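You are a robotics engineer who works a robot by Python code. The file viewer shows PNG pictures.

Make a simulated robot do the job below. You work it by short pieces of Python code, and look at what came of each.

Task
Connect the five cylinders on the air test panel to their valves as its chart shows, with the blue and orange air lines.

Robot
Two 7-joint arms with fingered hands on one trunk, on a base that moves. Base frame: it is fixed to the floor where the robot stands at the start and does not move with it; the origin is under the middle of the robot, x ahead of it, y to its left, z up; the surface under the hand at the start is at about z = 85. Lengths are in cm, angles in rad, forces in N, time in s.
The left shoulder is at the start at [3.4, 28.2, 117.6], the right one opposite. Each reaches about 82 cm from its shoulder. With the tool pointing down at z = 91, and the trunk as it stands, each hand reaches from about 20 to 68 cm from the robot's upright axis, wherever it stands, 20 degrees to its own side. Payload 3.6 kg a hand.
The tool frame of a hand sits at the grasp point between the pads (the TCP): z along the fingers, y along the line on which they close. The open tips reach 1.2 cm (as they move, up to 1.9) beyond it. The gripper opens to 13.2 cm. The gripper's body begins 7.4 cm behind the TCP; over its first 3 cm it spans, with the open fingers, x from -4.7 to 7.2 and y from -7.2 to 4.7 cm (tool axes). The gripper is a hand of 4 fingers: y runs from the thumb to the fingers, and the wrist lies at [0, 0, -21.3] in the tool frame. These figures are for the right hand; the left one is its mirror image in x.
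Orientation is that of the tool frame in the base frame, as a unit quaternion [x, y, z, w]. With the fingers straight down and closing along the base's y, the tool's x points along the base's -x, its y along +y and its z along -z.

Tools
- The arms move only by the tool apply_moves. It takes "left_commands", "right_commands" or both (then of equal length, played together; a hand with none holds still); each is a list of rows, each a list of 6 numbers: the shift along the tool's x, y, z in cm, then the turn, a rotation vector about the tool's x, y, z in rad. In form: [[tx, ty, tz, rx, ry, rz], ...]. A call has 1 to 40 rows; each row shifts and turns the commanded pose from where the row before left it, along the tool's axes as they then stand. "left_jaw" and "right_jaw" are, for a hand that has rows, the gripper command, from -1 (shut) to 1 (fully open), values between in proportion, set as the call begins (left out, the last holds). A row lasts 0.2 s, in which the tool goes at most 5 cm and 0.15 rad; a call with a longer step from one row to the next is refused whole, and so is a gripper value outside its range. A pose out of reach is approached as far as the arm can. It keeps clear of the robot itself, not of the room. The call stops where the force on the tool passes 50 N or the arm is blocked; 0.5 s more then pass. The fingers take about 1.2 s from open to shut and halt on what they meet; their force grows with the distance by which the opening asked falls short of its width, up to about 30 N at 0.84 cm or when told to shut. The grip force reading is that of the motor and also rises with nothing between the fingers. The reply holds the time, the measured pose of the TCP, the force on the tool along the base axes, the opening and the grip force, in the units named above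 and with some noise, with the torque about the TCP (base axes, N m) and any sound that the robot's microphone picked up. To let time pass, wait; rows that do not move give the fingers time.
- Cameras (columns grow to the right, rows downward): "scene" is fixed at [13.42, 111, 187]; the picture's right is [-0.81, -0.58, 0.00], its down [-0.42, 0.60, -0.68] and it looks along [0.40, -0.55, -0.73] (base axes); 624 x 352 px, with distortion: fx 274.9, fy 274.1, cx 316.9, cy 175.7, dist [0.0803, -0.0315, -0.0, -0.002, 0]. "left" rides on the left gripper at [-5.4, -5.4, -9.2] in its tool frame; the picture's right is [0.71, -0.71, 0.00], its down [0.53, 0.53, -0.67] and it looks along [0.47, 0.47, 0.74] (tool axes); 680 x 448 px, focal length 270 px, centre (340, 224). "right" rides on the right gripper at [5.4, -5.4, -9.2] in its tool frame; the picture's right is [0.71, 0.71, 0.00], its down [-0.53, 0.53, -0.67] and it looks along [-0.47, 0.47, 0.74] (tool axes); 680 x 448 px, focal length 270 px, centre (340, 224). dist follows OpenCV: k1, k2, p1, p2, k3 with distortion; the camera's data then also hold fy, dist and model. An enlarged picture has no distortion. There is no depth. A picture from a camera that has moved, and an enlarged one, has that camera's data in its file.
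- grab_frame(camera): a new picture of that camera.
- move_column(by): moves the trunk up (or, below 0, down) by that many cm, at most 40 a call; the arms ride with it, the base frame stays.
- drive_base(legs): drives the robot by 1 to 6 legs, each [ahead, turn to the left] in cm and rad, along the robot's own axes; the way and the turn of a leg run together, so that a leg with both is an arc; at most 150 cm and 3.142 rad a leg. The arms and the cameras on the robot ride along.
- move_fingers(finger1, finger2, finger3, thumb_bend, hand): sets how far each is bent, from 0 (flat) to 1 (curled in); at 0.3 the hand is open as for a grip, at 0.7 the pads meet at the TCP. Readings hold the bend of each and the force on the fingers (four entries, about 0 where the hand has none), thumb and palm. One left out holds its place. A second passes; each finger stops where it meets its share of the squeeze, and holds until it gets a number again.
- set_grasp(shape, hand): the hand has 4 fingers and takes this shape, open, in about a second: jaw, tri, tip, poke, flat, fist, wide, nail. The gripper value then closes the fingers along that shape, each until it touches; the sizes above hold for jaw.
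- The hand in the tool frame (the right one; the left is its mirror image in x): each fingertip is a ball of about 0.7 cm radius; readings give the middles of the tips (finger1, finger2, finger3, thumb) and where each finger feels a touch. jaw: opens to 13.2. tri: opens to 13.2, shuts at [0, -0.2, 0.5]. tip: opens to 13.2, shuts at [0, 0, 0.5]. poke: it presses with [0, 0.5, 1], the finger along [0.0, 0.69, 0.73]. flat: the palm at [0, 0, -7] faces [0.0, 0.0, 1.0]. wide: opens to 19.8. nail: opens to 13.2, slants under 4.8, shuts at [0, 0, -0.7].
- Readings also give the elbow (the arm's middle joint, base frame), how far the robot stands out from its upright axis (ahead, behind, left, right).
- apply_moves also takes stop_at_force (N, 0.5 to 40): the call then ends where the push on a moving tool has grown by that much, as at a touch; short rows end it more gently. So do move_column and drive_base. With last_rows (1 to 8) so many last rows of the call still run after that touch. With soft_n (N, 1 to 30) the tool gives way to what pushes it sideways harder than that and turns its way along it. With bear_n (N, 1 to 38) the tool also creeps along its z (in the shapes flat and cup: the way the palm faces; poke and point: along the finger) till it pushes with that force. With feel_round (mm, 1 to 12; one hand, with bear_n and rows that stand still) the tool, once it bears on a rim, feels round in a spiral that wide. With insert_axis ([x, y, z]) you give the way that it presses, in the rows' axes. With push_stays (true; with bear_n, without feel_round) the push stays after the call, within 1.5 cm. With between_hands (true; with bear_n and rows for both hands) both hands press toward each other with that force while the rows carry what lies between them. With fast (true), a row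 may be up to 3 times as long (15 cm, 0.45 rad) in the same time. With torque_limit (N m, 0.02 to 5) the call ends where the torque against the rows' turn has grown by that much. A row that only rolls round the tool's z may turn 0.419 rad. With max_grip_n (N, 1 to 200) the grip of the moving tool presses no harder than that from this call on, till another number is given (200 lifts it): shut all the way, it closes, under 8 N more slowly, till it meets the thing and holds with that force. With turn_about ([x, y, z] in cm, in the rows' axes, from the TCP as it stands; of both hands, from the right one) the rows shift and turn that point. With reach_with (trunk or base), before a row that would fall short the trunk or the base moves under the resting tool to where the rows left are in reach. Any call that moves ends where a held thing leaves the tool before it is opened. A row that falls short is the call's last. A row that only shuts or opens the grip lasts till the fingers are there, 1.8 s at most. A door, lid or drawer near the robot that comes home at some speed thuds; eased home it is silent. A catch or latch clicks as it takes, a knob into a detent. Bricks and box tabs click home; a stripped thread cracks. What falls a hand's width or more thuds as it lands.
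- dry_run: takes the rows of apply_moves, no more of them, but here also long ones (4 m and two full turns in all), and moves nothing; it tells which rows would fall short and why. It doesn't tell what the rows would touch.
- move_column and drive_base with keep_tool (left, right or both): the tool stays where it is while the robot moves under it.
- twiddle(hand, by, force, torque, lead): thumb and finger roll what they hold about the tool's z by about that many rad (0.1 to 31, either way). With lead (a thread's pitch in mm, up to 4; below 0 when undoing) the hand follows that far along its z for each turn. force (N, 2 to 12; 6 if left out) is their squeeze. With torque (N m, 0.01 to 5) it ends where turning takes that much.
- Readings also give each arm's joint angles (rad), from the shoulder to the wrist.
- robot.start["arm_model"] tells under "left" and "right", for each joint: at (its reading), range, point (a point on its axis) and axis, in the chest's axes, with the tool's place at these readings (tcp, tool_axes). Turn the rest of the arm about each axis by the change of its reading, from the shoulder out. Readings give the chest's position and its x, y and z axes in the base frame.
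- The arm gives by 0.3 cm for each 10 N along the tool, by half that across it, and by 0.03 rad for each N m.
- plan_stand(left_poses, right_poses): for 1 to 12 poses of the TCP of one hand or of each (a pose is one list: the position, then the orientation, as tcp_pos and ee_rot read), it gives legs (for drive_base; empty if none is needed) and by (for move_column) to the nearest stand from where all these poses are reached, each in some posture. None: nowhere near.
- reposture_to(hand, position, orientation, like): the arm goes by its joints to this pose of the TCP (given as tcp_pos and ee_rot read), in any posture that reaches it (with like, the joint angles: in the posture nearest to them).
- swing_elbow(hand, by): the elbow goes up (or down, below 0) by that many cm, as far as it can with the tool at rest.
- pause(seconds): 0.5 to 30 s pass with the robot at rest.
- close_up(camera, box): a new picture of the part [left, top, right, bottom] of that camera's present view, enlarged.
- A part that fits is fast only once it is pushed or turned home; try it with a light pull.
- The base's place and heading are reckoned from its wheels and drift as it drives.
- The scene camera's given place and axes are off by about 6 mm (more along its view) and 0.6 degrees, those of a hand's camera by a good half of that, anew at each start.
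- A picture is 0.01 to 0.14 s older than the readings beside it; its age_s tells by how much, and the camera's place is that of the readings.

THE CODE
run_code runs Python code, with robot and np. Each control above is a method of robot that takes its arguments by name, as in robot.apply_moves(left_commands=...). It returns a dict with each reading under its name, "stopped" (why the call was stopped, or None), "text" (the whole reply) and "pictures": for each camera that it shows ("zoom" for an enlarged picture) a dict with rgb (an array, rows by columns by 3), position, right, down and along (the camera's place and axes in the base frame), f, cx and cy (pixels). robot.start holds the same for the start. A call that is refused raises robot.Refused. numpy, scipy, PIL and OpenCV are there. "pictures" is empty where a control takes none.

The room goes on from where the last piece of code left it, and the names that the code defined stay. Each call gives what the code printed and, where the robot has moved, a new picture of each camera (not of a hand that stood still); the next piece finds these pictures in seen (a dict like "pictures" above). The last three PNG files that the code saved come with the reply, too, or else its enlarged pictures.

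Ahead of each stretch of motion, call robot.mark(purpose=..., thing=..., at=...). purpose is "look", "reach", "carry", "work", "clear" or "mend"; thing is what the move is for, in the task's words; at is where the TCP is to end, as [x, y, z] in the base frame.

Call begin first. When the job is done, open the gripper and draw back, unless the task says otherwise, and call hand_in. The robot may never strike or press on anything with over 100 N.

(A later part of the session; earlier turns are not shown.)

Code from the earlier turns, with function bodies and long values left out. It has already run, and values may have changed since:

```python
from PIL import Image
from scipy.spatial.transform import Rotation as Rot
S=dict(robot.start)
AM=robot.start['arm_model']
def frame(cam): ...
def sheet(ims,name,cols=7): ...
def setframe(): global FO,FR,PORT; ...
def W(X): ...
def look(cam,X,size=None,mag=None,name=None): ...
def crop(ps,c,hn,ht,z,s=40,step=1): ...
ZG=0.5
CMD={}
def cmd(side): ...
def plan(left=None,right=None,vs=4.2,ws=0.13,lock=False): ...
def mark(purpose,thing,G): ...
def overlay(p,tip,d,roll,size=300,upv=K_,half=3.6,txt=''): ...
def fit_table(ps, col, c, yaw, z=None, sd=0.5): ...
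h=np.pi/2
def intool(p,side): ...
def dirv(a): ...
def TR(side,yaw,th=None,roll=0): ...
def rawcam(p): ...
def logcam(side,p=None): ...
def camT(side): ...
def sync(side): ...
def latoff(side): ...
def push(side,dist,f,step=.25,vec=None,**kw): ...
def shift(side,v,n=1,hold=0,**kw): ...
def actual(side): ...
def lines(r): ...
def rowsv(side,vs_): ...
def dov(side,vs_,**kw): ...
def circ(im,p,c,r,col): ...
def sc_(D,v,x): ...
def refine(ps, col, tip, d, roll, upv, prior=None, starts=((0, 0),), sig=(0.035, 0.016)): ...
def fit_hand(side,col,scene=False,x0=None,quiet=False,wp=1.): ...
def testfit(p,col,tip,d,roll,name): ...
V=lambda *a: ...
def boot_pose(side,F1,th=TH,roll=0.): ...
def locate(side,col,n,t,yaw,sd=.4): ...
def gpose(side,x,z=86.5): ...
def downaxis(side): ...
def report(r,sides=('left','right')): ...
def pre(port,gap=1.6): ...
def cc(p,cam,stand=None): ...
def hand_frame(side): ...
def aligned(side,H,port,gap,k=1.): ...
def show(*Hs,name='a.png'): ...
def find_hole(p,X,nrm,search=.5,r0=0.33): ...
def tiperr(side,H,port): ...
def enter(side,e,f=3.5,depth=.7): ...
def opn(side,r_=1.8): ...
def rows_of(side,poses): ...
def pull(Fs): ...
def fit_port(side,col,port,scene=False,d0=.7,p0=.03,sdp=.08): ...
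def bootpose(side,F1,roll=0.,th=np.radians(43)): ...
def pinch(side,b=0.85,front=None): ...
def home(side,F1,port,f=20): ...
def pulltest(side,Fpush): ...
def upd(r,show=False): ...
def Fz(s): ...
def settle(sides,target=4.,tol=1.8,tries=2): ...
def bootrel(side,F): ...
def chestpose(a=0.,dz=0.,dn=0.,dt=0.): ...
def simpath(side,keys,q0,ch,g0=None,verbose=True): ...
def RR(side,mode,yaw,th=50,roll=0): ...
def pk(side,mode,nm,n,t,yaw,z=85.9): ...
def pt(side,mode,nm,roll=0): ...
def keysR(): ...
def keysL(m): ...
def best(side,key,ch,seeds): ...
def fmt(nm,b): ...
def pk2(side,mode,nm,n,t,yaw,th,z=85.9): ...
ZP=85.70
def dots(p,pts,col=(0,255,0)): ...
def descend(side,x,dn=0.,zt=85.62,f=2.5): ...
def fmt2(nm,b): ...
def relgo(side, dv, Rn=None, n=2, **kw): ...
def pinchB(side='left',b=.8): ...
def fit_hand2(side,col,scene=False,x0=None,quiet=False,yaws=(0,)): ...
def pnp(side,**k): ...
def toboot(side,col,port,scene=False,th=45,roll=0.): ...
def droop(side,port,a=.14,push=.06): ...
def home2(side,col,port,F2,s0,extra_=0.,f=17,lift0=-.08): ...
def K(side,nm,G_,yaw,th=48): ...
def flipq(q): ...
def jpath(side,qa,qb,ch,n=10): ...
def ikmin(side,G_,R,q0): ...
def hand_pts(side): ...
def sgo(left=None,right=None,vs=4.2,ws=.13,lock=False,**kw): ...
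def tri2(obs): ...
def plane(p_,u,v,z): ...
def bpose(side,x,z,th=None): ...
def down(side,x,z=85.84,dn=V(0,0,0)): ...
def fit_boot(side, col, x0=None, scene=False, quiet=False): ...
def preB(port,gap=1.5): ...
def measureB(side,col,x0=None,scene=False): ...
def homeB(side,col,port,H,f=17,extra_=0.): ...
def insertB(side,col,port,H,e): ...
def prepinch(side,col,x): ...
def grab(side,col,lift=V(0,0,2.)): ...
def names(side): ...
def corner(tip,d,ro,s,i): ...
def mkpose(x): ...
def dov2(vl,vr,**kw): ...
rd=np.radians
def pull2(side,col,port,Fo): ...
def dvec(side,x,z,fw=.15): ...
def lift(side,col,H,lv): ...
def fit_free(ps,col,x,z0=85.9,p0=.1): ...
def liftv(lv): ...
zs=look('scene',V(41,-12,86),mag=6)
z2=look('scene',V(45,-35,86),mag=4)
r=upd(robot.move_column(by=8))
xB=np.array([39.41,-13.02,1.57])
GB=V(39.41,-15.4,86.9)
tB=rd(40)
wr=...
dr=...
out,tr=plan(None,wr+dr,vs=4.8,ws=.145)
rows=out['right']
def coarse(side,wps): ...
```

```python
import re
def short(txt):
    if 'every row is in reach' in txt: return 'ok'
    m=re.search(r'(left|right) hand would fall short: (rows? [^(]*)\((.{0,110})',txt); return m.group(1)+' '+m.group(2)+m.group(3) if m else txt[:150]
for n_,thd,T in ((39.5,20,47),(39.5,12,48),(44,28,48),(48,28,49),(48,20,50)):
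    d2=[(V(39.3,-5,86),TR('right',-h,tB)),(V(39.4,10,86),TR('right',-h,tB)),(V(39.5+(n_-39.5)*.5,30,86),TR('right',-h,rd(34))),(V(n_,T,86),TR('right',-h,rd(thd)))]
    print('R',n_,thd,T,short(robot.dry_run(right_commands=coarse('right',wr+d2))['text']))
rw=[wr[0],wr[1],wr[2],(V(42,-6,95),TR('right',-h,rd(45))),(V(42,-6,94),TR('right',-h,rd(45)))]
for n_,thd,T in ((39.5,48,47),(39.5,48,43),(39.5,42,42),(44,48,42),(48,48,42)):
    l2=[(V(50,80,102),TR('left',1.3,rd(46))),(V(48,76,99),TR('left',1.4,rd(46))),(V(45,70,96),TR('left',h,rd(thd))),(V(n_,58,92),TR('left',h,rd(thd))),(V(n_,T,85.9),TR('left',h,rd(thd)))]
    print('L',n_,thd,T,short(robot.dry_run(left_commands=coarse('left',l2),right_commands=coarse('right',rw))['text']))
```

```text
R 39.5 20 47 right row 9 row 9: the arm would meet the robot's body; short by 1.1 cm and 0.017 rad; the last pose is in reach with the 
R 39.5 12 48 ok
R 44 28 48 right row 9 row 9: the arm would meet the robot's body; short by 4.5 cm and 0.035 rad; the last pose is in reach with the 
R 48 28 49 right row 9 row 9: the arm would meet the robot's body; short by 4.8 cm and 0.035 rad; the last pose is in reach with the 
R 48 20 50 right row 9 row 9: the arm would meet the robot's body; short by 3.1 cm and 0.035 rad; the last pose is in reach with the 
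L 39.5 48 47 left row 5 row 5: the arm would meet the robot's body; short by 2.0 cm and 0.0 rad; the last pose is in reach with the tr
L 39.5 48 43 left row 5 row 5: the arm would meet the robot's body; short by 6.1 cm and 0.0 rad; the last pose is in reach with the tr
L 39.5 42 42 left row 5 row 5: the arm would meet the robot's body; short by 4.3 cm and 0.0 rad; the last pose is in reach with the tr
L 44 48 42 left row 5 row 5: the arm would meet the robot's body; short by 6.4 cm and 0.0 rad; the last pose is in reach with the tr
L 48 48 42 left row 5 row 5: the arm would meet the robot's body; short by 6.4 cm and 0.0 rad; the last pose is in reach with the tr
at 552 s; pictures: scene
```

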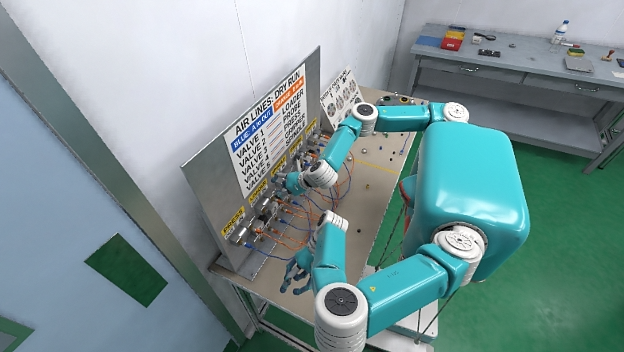

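```python
for thd,T in ((12,49.5),(10,50),(10,51)):
    d2=[(V(39.3,-5,86),TR('right',-h,tB)),(V(39.4,10,86),TR('right',-h,tB)),(V(39.5,30,86),TR('right',-h,rd(27))),(V(39.5,T,86),TR('right',-h,rd(thd)))]
    print('R',thd,T,short(robot.dry_run(right_commands=coarse('right',wr+d2))['text']))
for thd,T in ((46,49),(48,50)):
    rw=[wr[0],wr[1],(V(46,8,97),TR('right',-1.4,rd(45))),(V(40,T-50,91),TR('right',-h,rd(48))),(V(39.4,T-50.1,85.9),TR('right',-h,rd(50)))]
    l2=[(V(50,80,102),TR('left',1.3,rd(46))),(V(48,76,99),TR('left',1.4,rd(46))),(V(45,70,96),TR('left',h,rd(thd))),(V(39.5,58,92),TR('left',h,rd(thd))),(V(39.5,T,85.9),TR('left',h,rd(thd)))]
    cl=[(V(40.5,T+2,94),TR('left',1.52,rd(47))),(V(48,62,100),TR('left',1.3,rd(47))),(V(56,67,103),TR('left',.7,rd(46))),(V(62.5,65.5,97.5),TR('left',.17,rd(45))),(preB('1A')+V(2.7,0,0),TR('left',0,rd(42)))]
    cr=[(V(40.5,T-46.5,94),TR('right',-1.55,rd(50))),(V(49,17,101),TR('right',-1.35,rd(49))),(V(57,30,108),TR('right',-.85,rd(47))),(V(61,40,109),TR('right',-.4,rd(46))),(V(63,46,109),TR('right',-.15,rd(46)))]
    l3=[(V(60,66,100),TR('left',.3,rd(45))),(V(52,87,100),TR('left',1.2,rd(46))),(V(52,87,100.1),TR('left',1.2,rd(46)))]
    r3=[(V(63.5,47,109),TR('right',-.12,rd(46))),(preB('LoO'),TR('right',0,rd(44))),(preB('LoO')+V(3.2,0,0),TR('right',0,rd(42)))]
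    print('pick+carry',thd,T,short(robot.dry_run(left_commands=coarse('left',l2+cl+l3),right_commands=coarse('right',rw+cr+r3))['text']))
```

```text
R 12 49.5 ok
R 10 50 ok
R 10 51 right row 9 row 9: the arm would meet the robot's body; short by 1.0 cm and 0.017 rad; the last pose is in reach with the 
pick+carry 46 49 right row 12, 13 row 12: the arm would meet the robot's body; short by 6.9 cm and 0.052 rad; no clear posture reaches the last 
pick+carry 48 50 right row 12, 13 row 12: the arm would meet the robot's body; short by 6.9 cm and 0.052 rad; no clear posture reaches the last
at 552 s; pictures: scene
```

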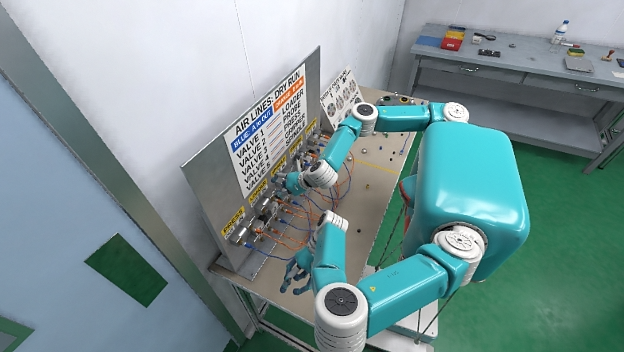

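```python
mark('reach','blue air line for valve 1, near plug',GB-V(0,0,1.0))
r=sgo(None,wr,vs=4.2,ws=.13)
if r:
    report(r,('right',)); xB,sc,i1=locate('right','b',*xB,sd=.3); Image.fromarray(i1).save('a.png')
    zs=look('scene',V(41,-12,86),mag=6); Image.fromarray(zs['rgb']).save('b.png')
```

```text
>> right joints allow a turn about the tool's z of: [3.142, -3.142]
right G [ 39.26 -15.37  86.74] err [-0.15  0.03 -0.16] rot [-0.005, -0.004, 0.001] F [-0.33 -0.15  0.2 ] q [0.941, 1.574, -2.129, 2.304, 0.527, -1.384, 0.007] ff [0.0, 0.0, 0.0, 0.1, 0.0, 0.1] bend [0.65, 1.0, 0.65, 0.5]
right [ 39.46 -15.29  86.74] F [-0.33 -0.15  0.2 ] [0.0, 0.0, 0.0, 0.1, 0.0, 0.1] [[1.61, 0.01, 0.5], [-0.03, -1.69, -3.84], [-1.48, -0.04, 0.51], [-0.01, -3.95, 0.46]] None
right plug [ 39.68 -12.91   1.56] sc 0.96
at 557 s; pictures: scene, right, a.png, b.png
```

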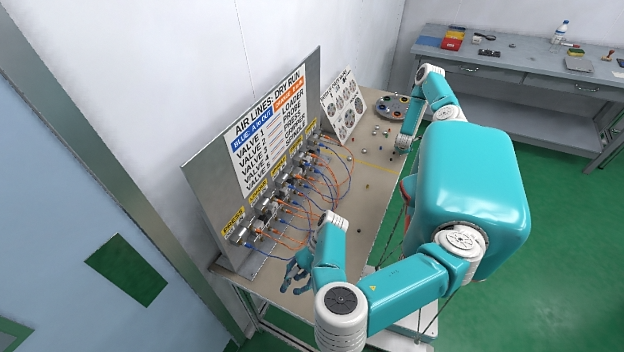

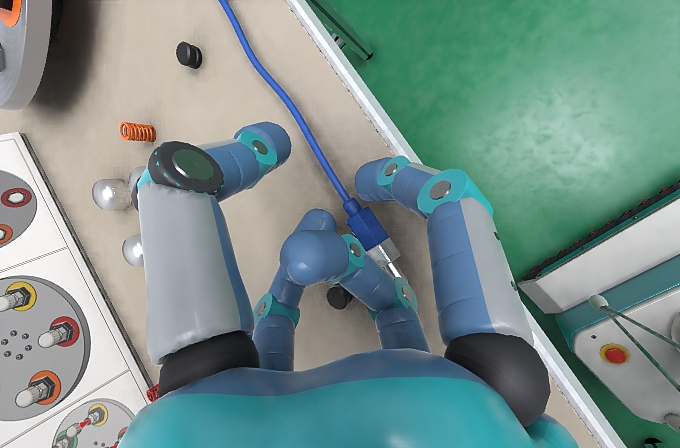

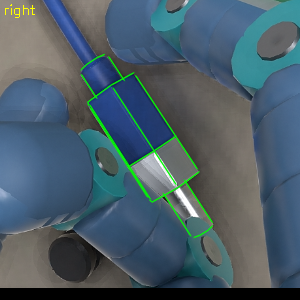

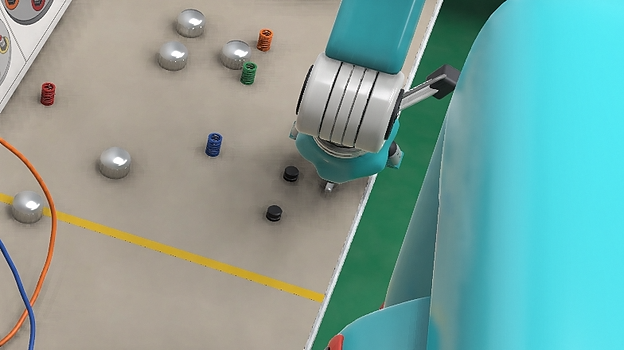

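```python
g=actual('right')[0]; e=V(xB[0],xB[1],0)-2.45*dirv(xB[2])-g; e[2]=-.87; print(e)
r,F,mv=dov('right',[V(e[0],e[1],e[2]*.45),V(0,0,e[2]*.35),V(0,0,e[2]*.2),V(0,0,0),V(0,0,0)]); print(actual('right')[0])
if max(r['right_finger forces'][:3])<.6:
    P=pinch('right',.75)
xB2,sc,i1=locate('right','b',*xB,sd=.2); Image.fromarray(i1).save('a.png'); print(actual('right')[0])
```

```text
[ 0.2  -0.07 -0.87]
right moved [ 0.05 -0.05 -0.79] F [0.01 0.19 0.16] ff [0.1, 0.0, 0.1, 0.1, 0.0, 0.0] | 
[ 39.52 -15.34  85.95]
right pinch tips [[0.7, 0.03, 0.45], [-0.66, -0.04, 0.39]] ff [6.4, 0.1, 6.1, 0.1, 0.0, 0.0] touch [[0.32, 0.27, 0.45], [-0.28, 0.24, 0.6]] F [-0.09 -1.3   2.2 ] 
right plug [ 39.49 -12.88   1.56] sc 0.72
[ 39.47 -15.35  86.07]
at 559 s; pictures: scene, right, a.png
```

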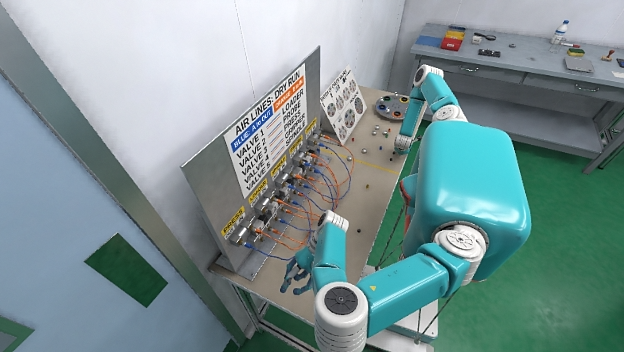

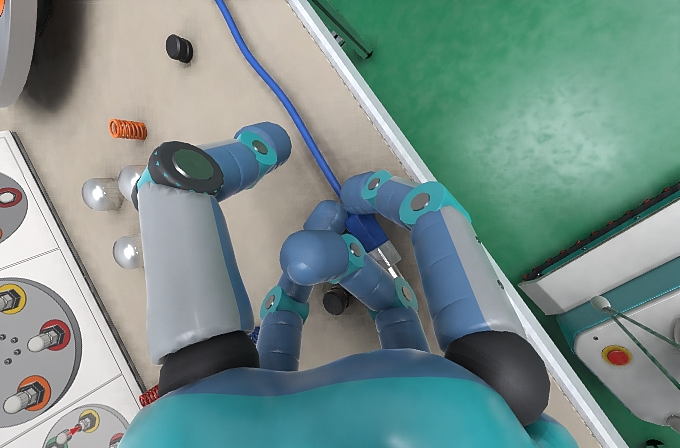

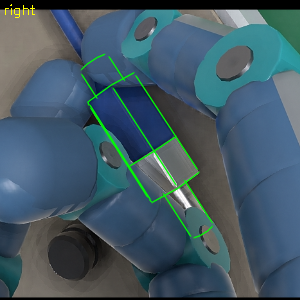

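```python
z0=cmd('right')[0][2]; n0=cmd('right')[0][0]; print(cmd('right')[0])
mark('carry','blue air line for valve 1 (slide it into reach)',V(39.6,49.5,86))
r=sgo(None,[(V(n0-.1,-13,z0+.12),TR('right',-h,tB)),(V(n0-.2,-5,z0+.15),TR('right',-h,tB)),(V(n0-.15,3,z0+.15),TR('right',-h,tB))],vs=2.0,ws=.05)
report(r,('right',))
z2=look('scene',V(42,-25,86),mag=3.5); Image.fromarray(crop([z2],(44,-30),12,44,85.3,s=14,step=4)).save('c.png')
```

```text
[ 39.61 -15.47  86.03]
  >> right joints allow a turn about the tool's z of: [3.142, -3.316] | stopped in row 5 (right hand): the held thing left the tool; the commanded pose is now the measured one
STOPPED stopped in row 5 (right hand): the held thing left the tool; the commanded pose is now the measured one
right G [ 39.36 -11.13  86.  ] err [-0.18 -0.09 -0.11] rot [-0.002, 0.0, -0.001] F [-0.07 -0.49 -0.6 ] q [0.92, 1.442, -2.073, 2.339, 0.583, -1.503, 0.101] ff [0.1, 0.1, 0.1, 0.0, 0.1, 0.0] bend [0.73, 1.0, 0.73, 0.5]
right [ 39.49 -11.08  86.1 ] F [-0.07 -0.49 -0.6 ] [0.1, 0.1, 0.1, 0.0, 0.1, 0.0] [[0.27, 0.01, 0.17], [-0.03, -1.69, -3.84], [-0.26, -0.06, 0.21], [-0.01, -3.95, 0.46]] None
at 560 s; pictures: scene, right, c.png
```

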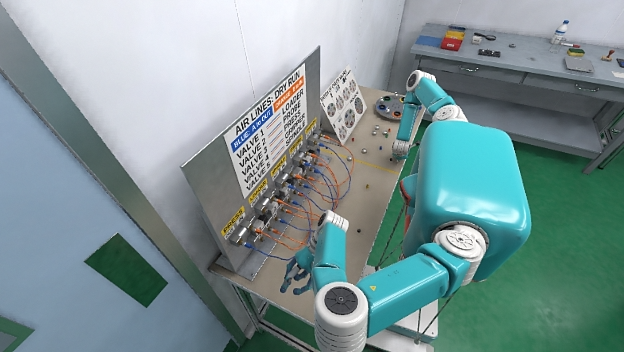

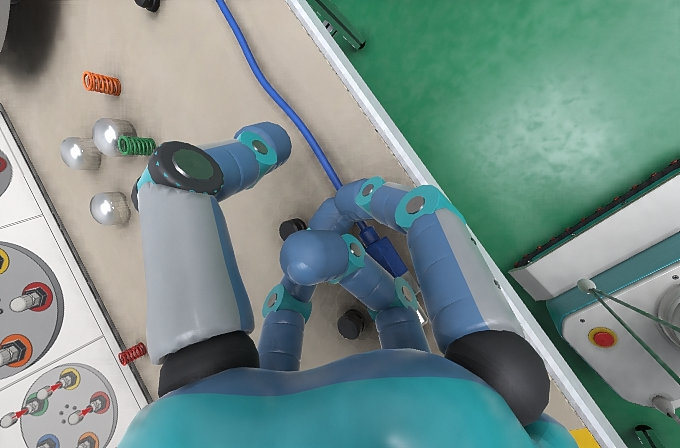

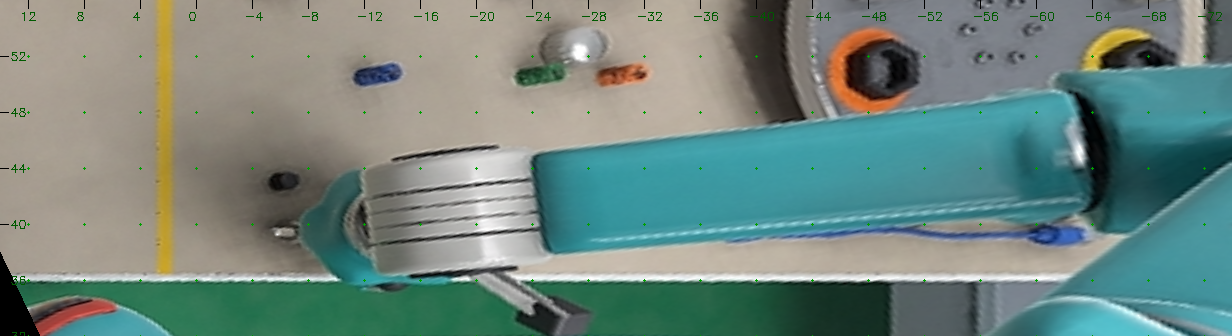

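```python
mark('mend','blue air line for valve 1 (slide it into reach)',cmd('right')[0])
r=opn('right',1.17); sync('right'); print(r['right_fingertips'],r['right_finger forces'])
p=cc(frame('right'),'right'); c=plane(p,386,259,85.9); print(c)
xB2,sc,i1=locate('right','b',39.5,-7.3,1.57,sd=.4); Image.fromarray(i1).save('a.png'); print(actual('right')[0])
```

```text
[[1.19, -0.06, 0.5], [-0.03, -1.69, -3.84], [-1.2, -0.04, 0.52], [-0.01, -3.95, 0.46]] [0.1, 0.0, 0.0, 0.1, 0.0, 0.0]
[39.37 -7.95 85.9 ]
right plug [39.56 -6.99  1.6 ] sc 0.76
[ 39.5  -11.08  86.11]
at 561 s; pictures: scene, a.png
```

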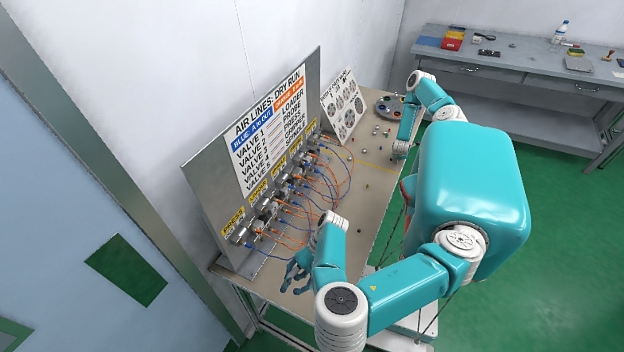

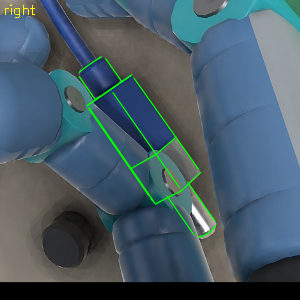

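```python
mark('carry','blue air line for valve 1 (slide it into reach)',V(39.6,49.5,86))
r=sgo(None,[(V(39.55,-10.3,85.98),TR('right',-h,tB)),(V(39.4,-7,85.98),TR('right',-h,tB)),(V(39.35,-2,85.98),TR('right',-h,tB)),(V(39.45,4,85.98),TR('right',-h,tB))],vs=1.3,ws=.05)
report(r,('right',))
g=actual('right')[0]; xB2,sc,i1=locate('right','b',g[0],g[1]+2.5,1.57,sd=.4); Image.fromarray(i1).save('a.png')
z2=look('scene',V(42,-25,86),mag=3.5); Image.fromarray(crop([z2],(44,-26),12,44,85.3,s=14,step=4)).save('c.png')
```

```text
>> right joints allow a turn about the tool's z of: [2.618, -3.84]
right G [39.24  4.06 86.02] err [-0.21  0.06  0.04] rot [-0.002, 0.002, 0.003] F [-0.34  0.46  0.7 ] q [0.983, 0.93, -1.943, 2.346, 0.927, -1.799, 0.44] ff [0.4, 0.1, 0.2, 0.0, 0.0, 0.1] bend [0.68, 1.0, 0.67, 0.5]
right [39.39  3.92 85.9 ] F [-0.34  0.46  0.7 ] [0.4, 0.1, 0.2, 0.0, 0.0, 0.1] [[1.05, 0.04, 0.54], [-0.03, -1.69, -3.84], [-1.2, -0.04, 0.52], [-0.01, -3.95, 0.46]] [[0.62, 0.54, 0.51], None, None, None]
right plug [39.48  6.25  1.61] sc 0.74
at 564 s; pictures: scene, right, a.png, c.png
```

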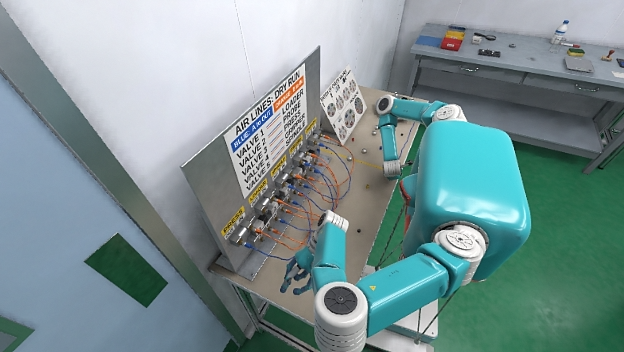

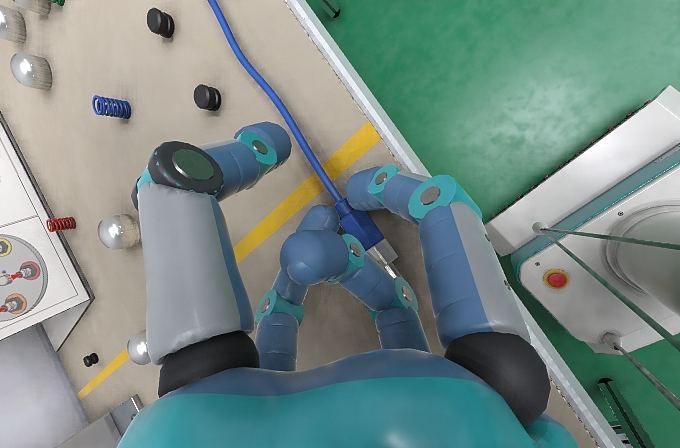

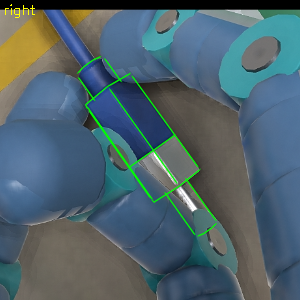

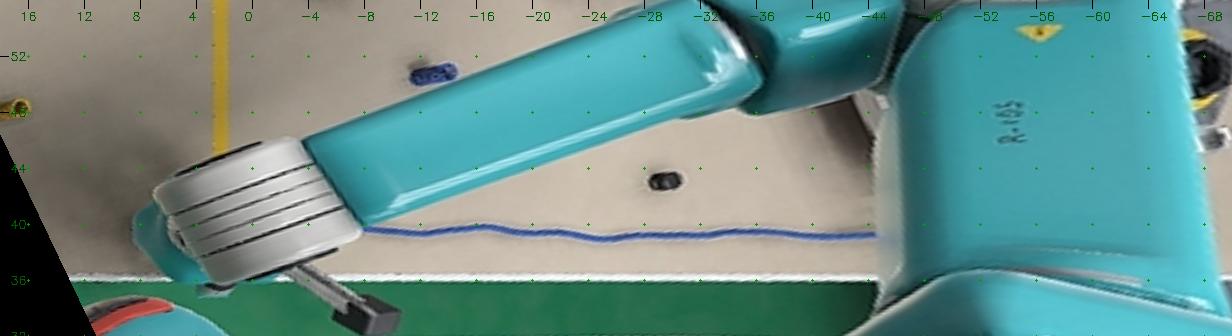

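```python
r=sgo(None,[(V(39.55,12,85.99),TR('right',-h,tB)),(V(39.55,30,86.0),TR('right',-h,rd(28))),(V(39.5,42,86.0),TR('right',-h,rd(17))),(V(39.5,49.3,86.0),TR('right',-h,rd(12)))],vs=1.8,ws=.05)
if r:
    report(r,('right',))
    g=actual('right')[0]; xB2,sc,i1=locate('right','b',g[0],g[1]+2.5,1.57,sd=.4); Image.fromarray(i1).save('a.png')
    z2=look('scene',V(42,20,86),mag=2.5); Image.fromarray(crop([z2],(44,22),12,44,85.3,s=14,step=4)).save('c.png')
```

```text
>> right joints allow a turn about the tool's z of: [2.094, -0.349]
right G [39.5  49.29 85.83] err [ 0.   -0.01 -0.17] rot [-0.002, -0.003, -0.004] F [ 0.59 -0.8   1.  ] q [1.248, -0.126, -1.578, 1.433, 1.26, -1.56, 0.426] ff [0.1, 0.0, 1.8, 0.0, 0.0, 0.1] bend [0.66, 1.0, 0.67, 0.5]
right [39.64 49.39 85.83] F [ 0.59 -0.8   1.  ] [0.1, 0.0, 1.8, 0.0, 0.0, 0.1] [[1.41, -0.05, 0.39], [-0.03, -1.69, -3.84], [-1.2, -0.04, 0.52], [-0.01, -3.95, 0.46]] [None, None, [-1.12, 0.38, 1.24], None]
right plug [39.34 51.48  1.7 ] sc 1.00
at 571 s; pictures: scene, right, a.png, c.png
```

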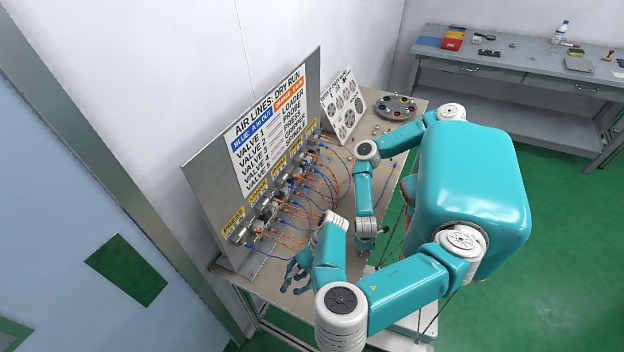

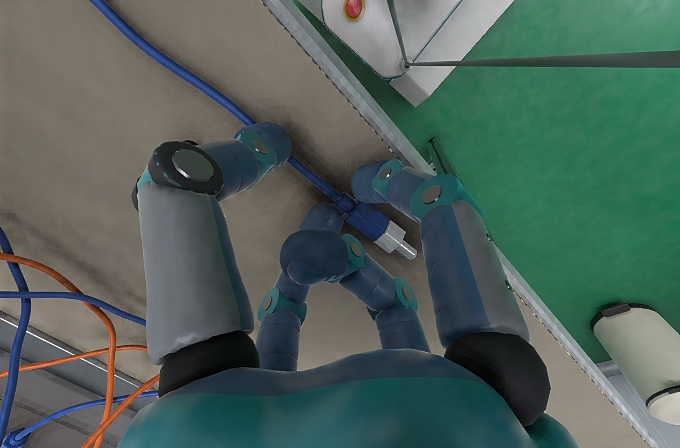

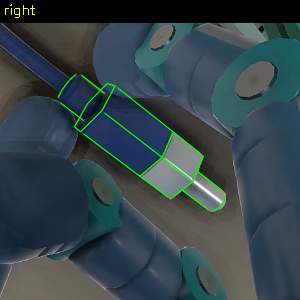

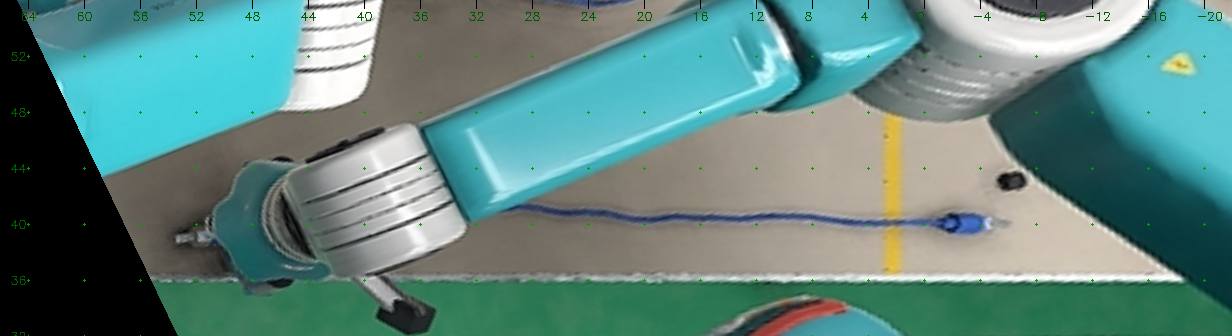

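```python
mark('clear','blue air line for valve 1',cmd('right')[0]+V(0,-2,6))
zs=look('scene',V(40.1,-3.3,ZP),mag=6); xR10,sc,pose=fit_table([zs],'b',(40.1,-3.3),-h,sd=.4); print(xR10,sc); Image.fromarray(overlay(zs,*pose,size=340)).save('a.png')
xL10=xB2.copy(); gr,Rr=cmd('right'); gl,Rl=cmd('left')
for thl,yl in ((48,1.7),(46,1.7),(46,1.62),(44,1.62)):
    GL=bpose('left',xL10,86.9)[0]; RL=TR('left',yl,rd(thl)); GR,RR_=bpose('right',xR10,86.9,rd(50))
    wr=[(gr+V(0,-.3,2.5),Rr),(V(40.5,38,91),TR('right',-h,rd(25))),(V(41,14,92.5),TR('right',-h,rd(42))),(V(40.3,.5,91),TR('right',-h,rd(49))),(GR,RR_)]
    wl=[(gl+V(-.3,-.3,-.5),Rl),(V(49,79,103),TR('left',1.35,rd(46))),(V(43,66,95),TR('left',1.55,rd(thl))),(V(39.9,51,90.5),RL),(GL,RL)]
    print(thl,yl,short(robot.dry_run(left_commands=coarse('left',wl+[(GL-V(0,-.3,1.1),RL)]),right_commands=coarse('right',wr+[(GR-V(0,0,1.1),RR_)]))['text']))
```

```text
[39.99 -3.25 -1.6 ] 0.9860004366527226
48 1.7 ok
46 1.7 ok
46 1.62 ok
44 1.62 ok
at 571 s; pictures: scene, a.png
```

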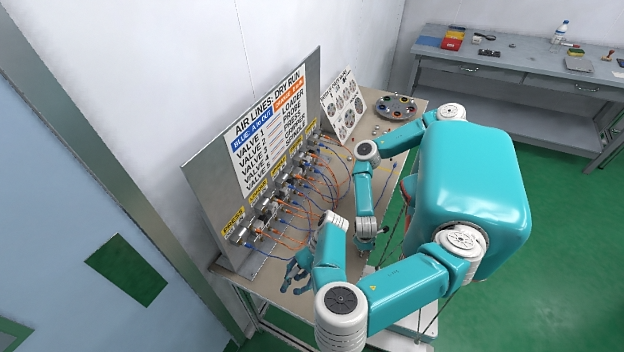

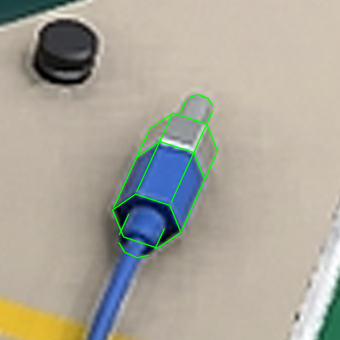

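```python
thl,yl=48,1.7
GL=bpose('left',xL10,86.9)[0]; RL=TR('left',yl,rd(thl)); GR,RR_=bpose('right',xR10,86.9,rd(50))
wr=[(gr+V(0,-.5,2.5),Rr),(V(40.5,38,91),TR('right',-h,rd(25))),(V(41,14,92.5),TR('right',-h,rd(42))),(V(40.3,.5,91),TR('right',-h,rd(49))),(GR,RR_)]
wl=[(gl+V(-.3,-.3,-.5),Rl),(V(49,79,103),TR('left',1.35,rd(46))),(V(43,66,95),TR('left',1.55,rd(thl))),(V(39.9,51,90.5),RL),(GL,RL)]
mark('reach','blue air line for valve 1, both plugs',GL-V(0,0,1.0))
r=sgo(wl,wr,vs=4.0,ws=.13,lock=True)
if r:
    opn('right',1.45); report(S)
    xL,sc,i1=locate('left','b',*xL10,sd=.3); xR,sc,i2=locate('right','b',*xR10,sd=.3); sheet([i1,i2],'a.png')
```

```text
>> left joints allow a turn about the tool's z of: [0.0, -2.618] | right joints allow a turn about the tool's z of: [2.618, -3.665]
left G [39.65 49.24 86.94] err [0.02 0.08 0.04] rot [0.003, -0.0, 0.002] F [-0.4  -0.65  0.3 ] q [1.349, -0.12, -1.868, 1.445, 1.555, -1.861, 0.339] ff [0.0, 0.1, 0.0, 0.0, 0.0, 0.0] bend [0.65, 1.0, 0.65, 0.5]
right G [39.98 -0.92 86.81] err [-0.07 -0.01 -0.09] rot [-0.007, -0.0, 0.003] F [-0.15 -0.99 -0.3 ] q [1.215, 0.84, -2.276, 2.265, 1.063, -1.646, 0.552] ff [0.1, 0.1, 0.0, 0.0, 0.0, 0.0] bend [0.67, 1.0, 0.68, 0.5]
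left [39.61 49.19 86.91] F [-0.15 -0.03  0.04] [0.0, 0.0, 0.0, 0.0, 0.1, 0.0] [[-1.54, -0.08, 0.5], [-0.02, -1.59, -3.92], [1.51, 0.03, 0.52], [0.09, -4.0, 0.62]] None
right [39.9  -0.98 86.64] F [-0.16 -0.15 -0.03] [0.1, 0.0, 0.1, 0.0, 0.0, 0.0] [[1.57, 0.01, 0.5], [-0.03, -1.69, -3.84], [-1.55, 0.0, 0.51], [-0.01, -3.95, 0.46]] None
left plug [39.38 51.56  1.64] sc 0.99
right plug [39.92 -3.08 -1.59] sc 0.89
at 576 s; pictures: scene, right, left, a.png
```

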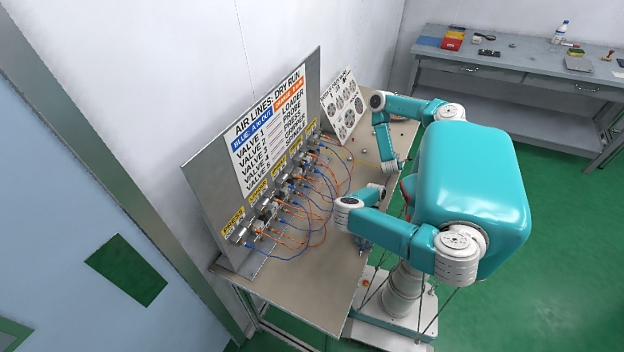

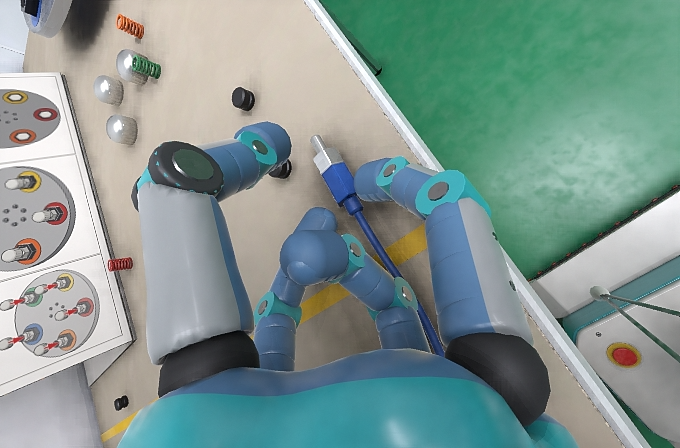

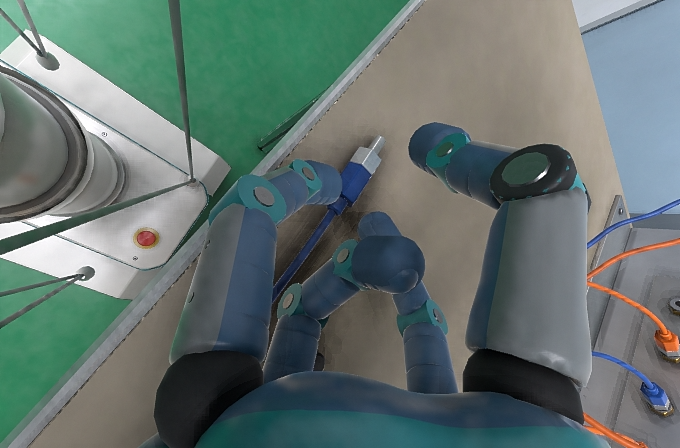

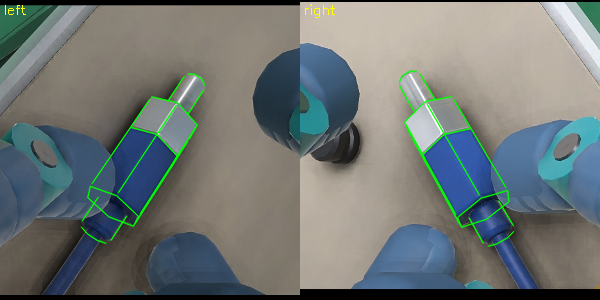

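```python
r=dov2(dvec('left',xL,85.9,.1),dvec('right',xR,85.88,.2))
xL,i1=prepinch('left','b',xL); xR,i2=prepinch('right','b',xR); sheet([i1,i2],'a.png')
```

```text
left moved [-0.04  0.24 -1.02] F [ 0.05 -0.27  0.37] ff [0.3, 0.1, 0.0, 0.1, 0.1, 0.0]
right moved [ 0.25  0.06 -0.75] F [0.2  0.17 0.33] ff [0.1, 0.0, 0.0, 0.1, 0.0, 0.0]

left plug [39.54 51.67  1.63] sc 0.96 boot-G: fwd -0.09 left -0.11 z 85.89 [0.3, 0.1, 0.0, 0.1, 0.1, 0.0]
right plug [40.13 -3.09 -1.59] sc 0.98 boot-G: fwd -0.16 left 0.02 z 85.89 [0.1, 0.0, 0.0, 0.1, 0.0, 0.0]
at 577 s; pictures: scene, right, left, a.png
```

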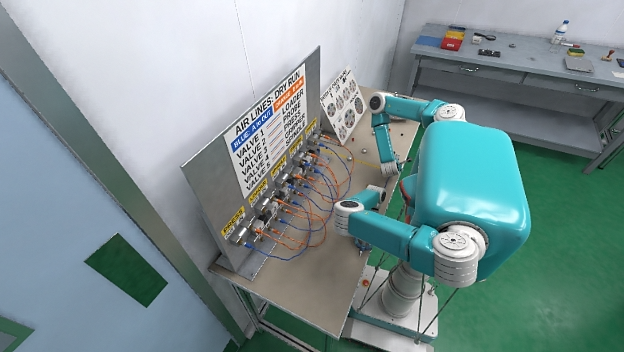

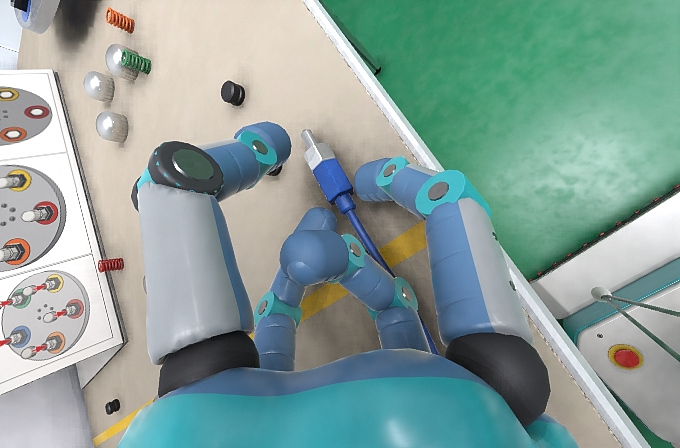

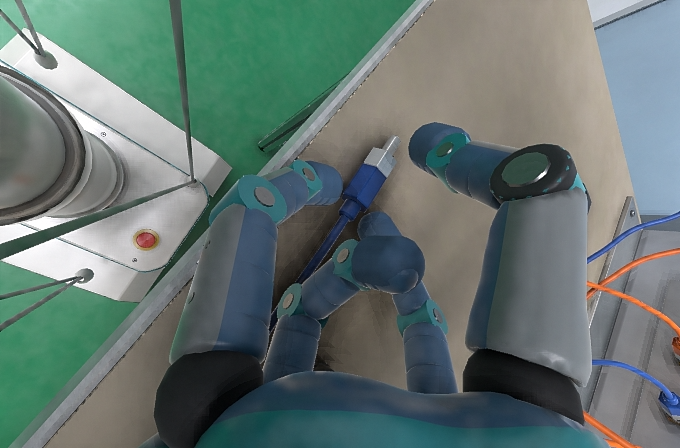

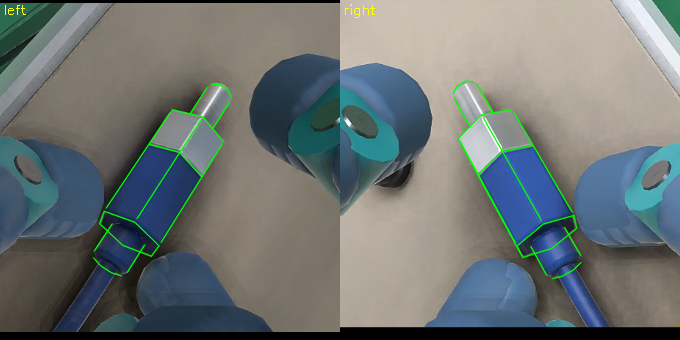

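```python
mark('carry','blue air line for valve 1, both plugs',cmd('left')[0]+V(.3,-.2,2))
PL=pinch('left',.735); PR=pinch('right',.735)
HL=fit_boot('left','b'); HR=fit_boot('right','b'); ims=[HL,HR]
if PL['f']>5.5 and PR['f']>5.5:
    r=dov2([V(0,-.05,.2),V(0,-.05,.4),V(.15,0,.7),V(.15,0,.7)],[V(0,.15,.2),V(0,.2,.4),V(.1,.35,.7),V(.1,.35,.7)]); report(r)
    if not r['stopped']:
        PL=pinch('left',.78); PR=pinch('right',.78); sync('left'); sync('right')
        HL=fit_boot('left','b',x0=[0,-.3,0,0,0]); HR=fit_boot('right','b',x0=[0,-.3,0,0,0]); ims+=[HL,HR]
show(*ims)
```

```text
left pinch tips [[-0.73, 0.02, 0.7], [0.77, 0.0, 0.64]] ff [7.4, 0.1, 7.6, 0.1, 0.0, 0.1] touch [[-0.45, -0.07, 0.84], [0.57, -0.09, 0.98]] F [ 0.19 -0.74  1.6 ] 
right pinch tips [[0.87, 0.01, 0.67], [-0.79, -0.03, 0.67]] ff [7.3, 0.0, 7.2, 0.1, 0.0, 0.0] touch [[0.67, -0.12, 1.07], [-0.49, -0.12, 1.13]] F [0.76 3.02 2.5 ] 
left boot grip [0.099, -0.081, 0.014, -0.044, 0.003, -0.009] lat exp 0.04 sc 0.86 tip(f,l,u) [ 4.7   0.   -0.02] tip [38.94 53.96 85.88] d [-0.13  0.99  0.01]
right boot grip [-0.211, -0.26, -0.046, -0.03, 0.027, -0.007] lat exp -0.07 sc 0.76 tip(f,l,u) [ 4.38  0.11 -0.47] tip [40.1  -5.29 85.69] d [ 0.   -1.   -0.01]
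left moved [0.16 0.04 1.85] F [0.51 0.73 0.2 ] ff [6.9, 0.0, 6.8, 0.1, 0.0, 0.0]
right moved [0.06 1.09 1.85] F [-0.48 -0.53  0.3 ] ff [6.2, 0.1, 6.2, 0.1, 0.0, 0.0]

left [39.7  49.35 87.9 ] F [0.51 0.73 0.2 ] [6.9, 0.0, 6.8, 0.1, 0.0, 0.0] [[-0.97, -0.01, 0.63], [-0.02, -1.59, -3.92], [0.77, 0.0, 0.64], [0.02, -3.97, 0.55]] [[-0.49, -0.17, 0.89], None, [0.49, -0.09, 0.88], None]
right [40.29  0.27 87.87] F [-0.48 -0.53  0.3 ] [6.2, 0.1, 6.2, 0.1, 0.0, 0.0] [[0.87, 0.01, 0.67], [-0.03, -1.69, -3.84], [-0.79, -0.03, 0.67], [-0.01, -3.95, 0.46]] [[0.47, -0.19, 1.05], None, [-0.6, 0.01, 1.1], None]
left pinch tips [[-0.83, 0.01, 0.6], [0.88, -0.01, 0.52]] ff [6.4, 0.0, 6.3, 0.0, 0.0, 0.1] touch [[-0.6, -0.14, 0.95], [0.63, -0.08, 0.91]] F [-0.85 -0.28 -0.3 ] 
right pinch tips [[0.87, 0.01, 0.67], [-0.78, -0.02, 0.45]] ff [6.1, 0.1, 6.0, 0.0, 0.0, 0.0] touch [[0.65, -0.11, 1.14], [-0.62, -0.17, 1.13]] F [ 0.17  0.48 -0.6 ] 
left boot grip [0.128, -0.308, 0.047, -0.04, 0.012, -0.086] lat exp -0.06 sc 0.77 tip(f,l,u) [ 4.72 -0.03 -0.09] tip [39.13 54.01 87.81] d [-0.14  0.99  0.05]
right boot grip [-0.073, -0.428, 0.015, -0.019, -0.009, -0.015] lat exp -0.03 sc 0.80 tip(f,l,u) [ 4.53 -0.06 -0.36] tip [40.22 -4.37 87.69] d [-0.03 -1.    0.05]
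at 581 s; pictures: scene, right, left, a.png
```

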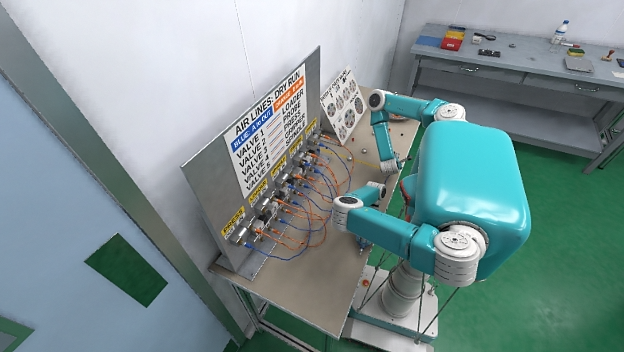

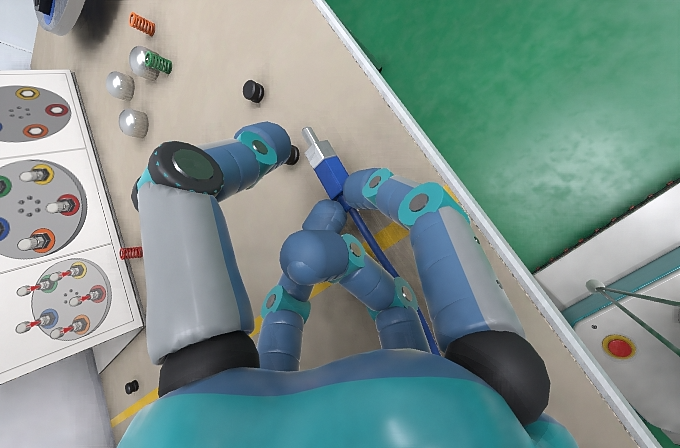

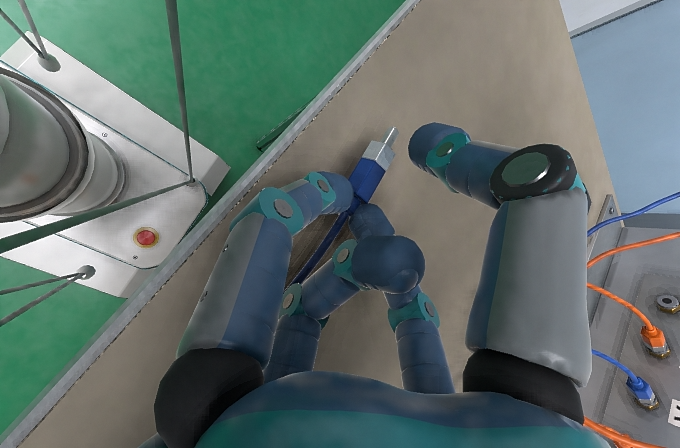

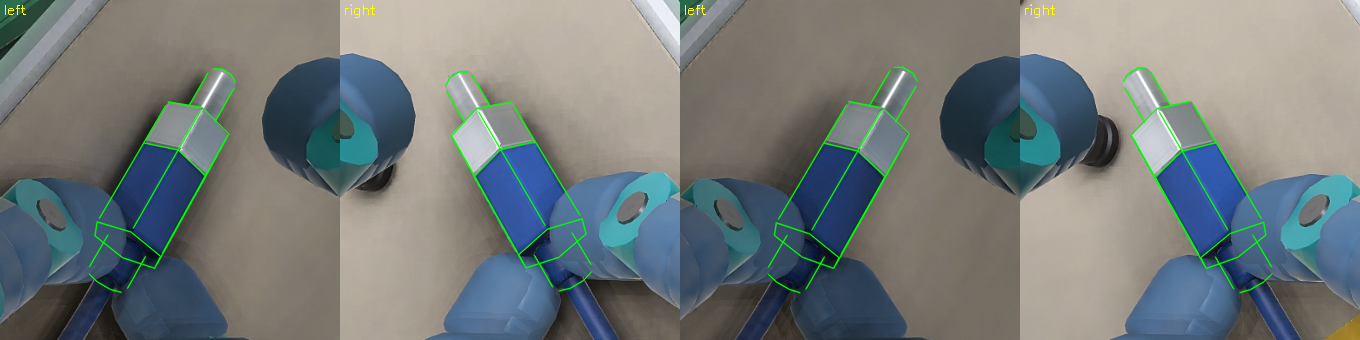

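```python
cl=[(V(40.6,51,95),TR('left',1.62,rd(48))),(V(47,59,101),TR('left',1.3,rd(48))),(V(55.5,62,103.5),TR('left',.7,rd(47))),(V(62,61,99),TR('left',.17,rd(45))),(V(66.2,63.2,94.5),TR('left',.03,rd(43))),(preB('1A'),TR('left',0,rd(43)))]
cr=[(V(41,3,95),TR('right',-1.55,rd(50))),(V(48.5,14,102),TR('right',-1.35,rd(49))),(V(56.5,26,108),TR('right',-.85,rd(47))),(V(60.5,35,110),TR('right',-.4,rd(46))),(V(62.5,41,110),TR('right',-.25,rd(45))),(V(63.3,44,110),TR('right',-.2,rd(45)))]
mark('carry','blue air line to valve 1 A and LOADER OUT',preB('1A'))
r=sgo(cl,cr,vs=3.0,ws=.10,lock=True)
if r:
    report(r)
    if not r['stopped']:
        HL=measureB('left','b',HL['x']); show(HL)
    z=look('scene',V(62,56,92),mag=3); Image.fromarray(z['rgb']).save('c.png')
```

```text
>> left joints allow a turn about the tool's z of: [2.443, -6.283] | right joints allow a turn about the tool's z of: [4.189, -2.094]
left G [68.39 66.53 92.06] err [-0.11 -0.1  -0.14] rot [0.001, 0.004, 0.003] F [ 0.03  0.2  -0.1 ] q [1.63, 0.752, -2.224, 1.815, 0.335, -0.738, -0.991] ff [5.4, 0.0, 5.4, 0.0, 0.0, 0.1] bend [0.69, 1.0, 0.69, 0.5]
right G [ 63.3   43.83 110.17] err [ 0.   -0.17  0.17] rot [0.002, -0.002, -0.0] F [-0.14 -0.28 -0.4 ] q [1.993, 0.318, -1.744, 1.787, 1.234, -1.494, -0.869] ff [5.9, 0.1, 6.0, 0.0, 0.1, 0.0] bend [0.69, 1.0, 0.69, 0.5]
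left [68.57 66.56 92.14] F [ 0.03  0.2  -0.1 ] [5.4, 0.0, 5.4, 0.0, 0.0, 0.1] [[-0.83, 0.01, 0.6], [-0.02, -1.59, -3.92], [0.85, 0.02, 0.51], [0.02, -3.97, 0.55]] [[-0.65, -0.3, 0.97], None, [0.6, -0.06, 1.04], None]
right [ 63.54  43.74 110.12] F [-0.14 -0.28 -0.4 ] [5.9, 0.1, 6.0, 0.0, 0.1, 0.0] [[0.87, 0.01, 0.67], [-0.03, -1.69, -3.84], [-0.78, -0.02, 0.45], [-0.01, -3.95, 0.46]] [[0.7, -0.12, 1.16], None, [-0.58, -0.12, 1.23], None]
left pnp [('1A', 0.86)] off [-0.04 -0.   -0.03] cost 0.1
left boot grip [0.137, -0.355, 0.15, 0.107, -0.007, 0.003] lat exp 0.01 sc 0.64 tip(f,l,u) [ 4.69 -0.03  0.33] tip [73.23 66.53 92.03] d [ 1.   -0.01  0.06]
at 587 s; pictures: scene, right, left, a.png, c.png
```

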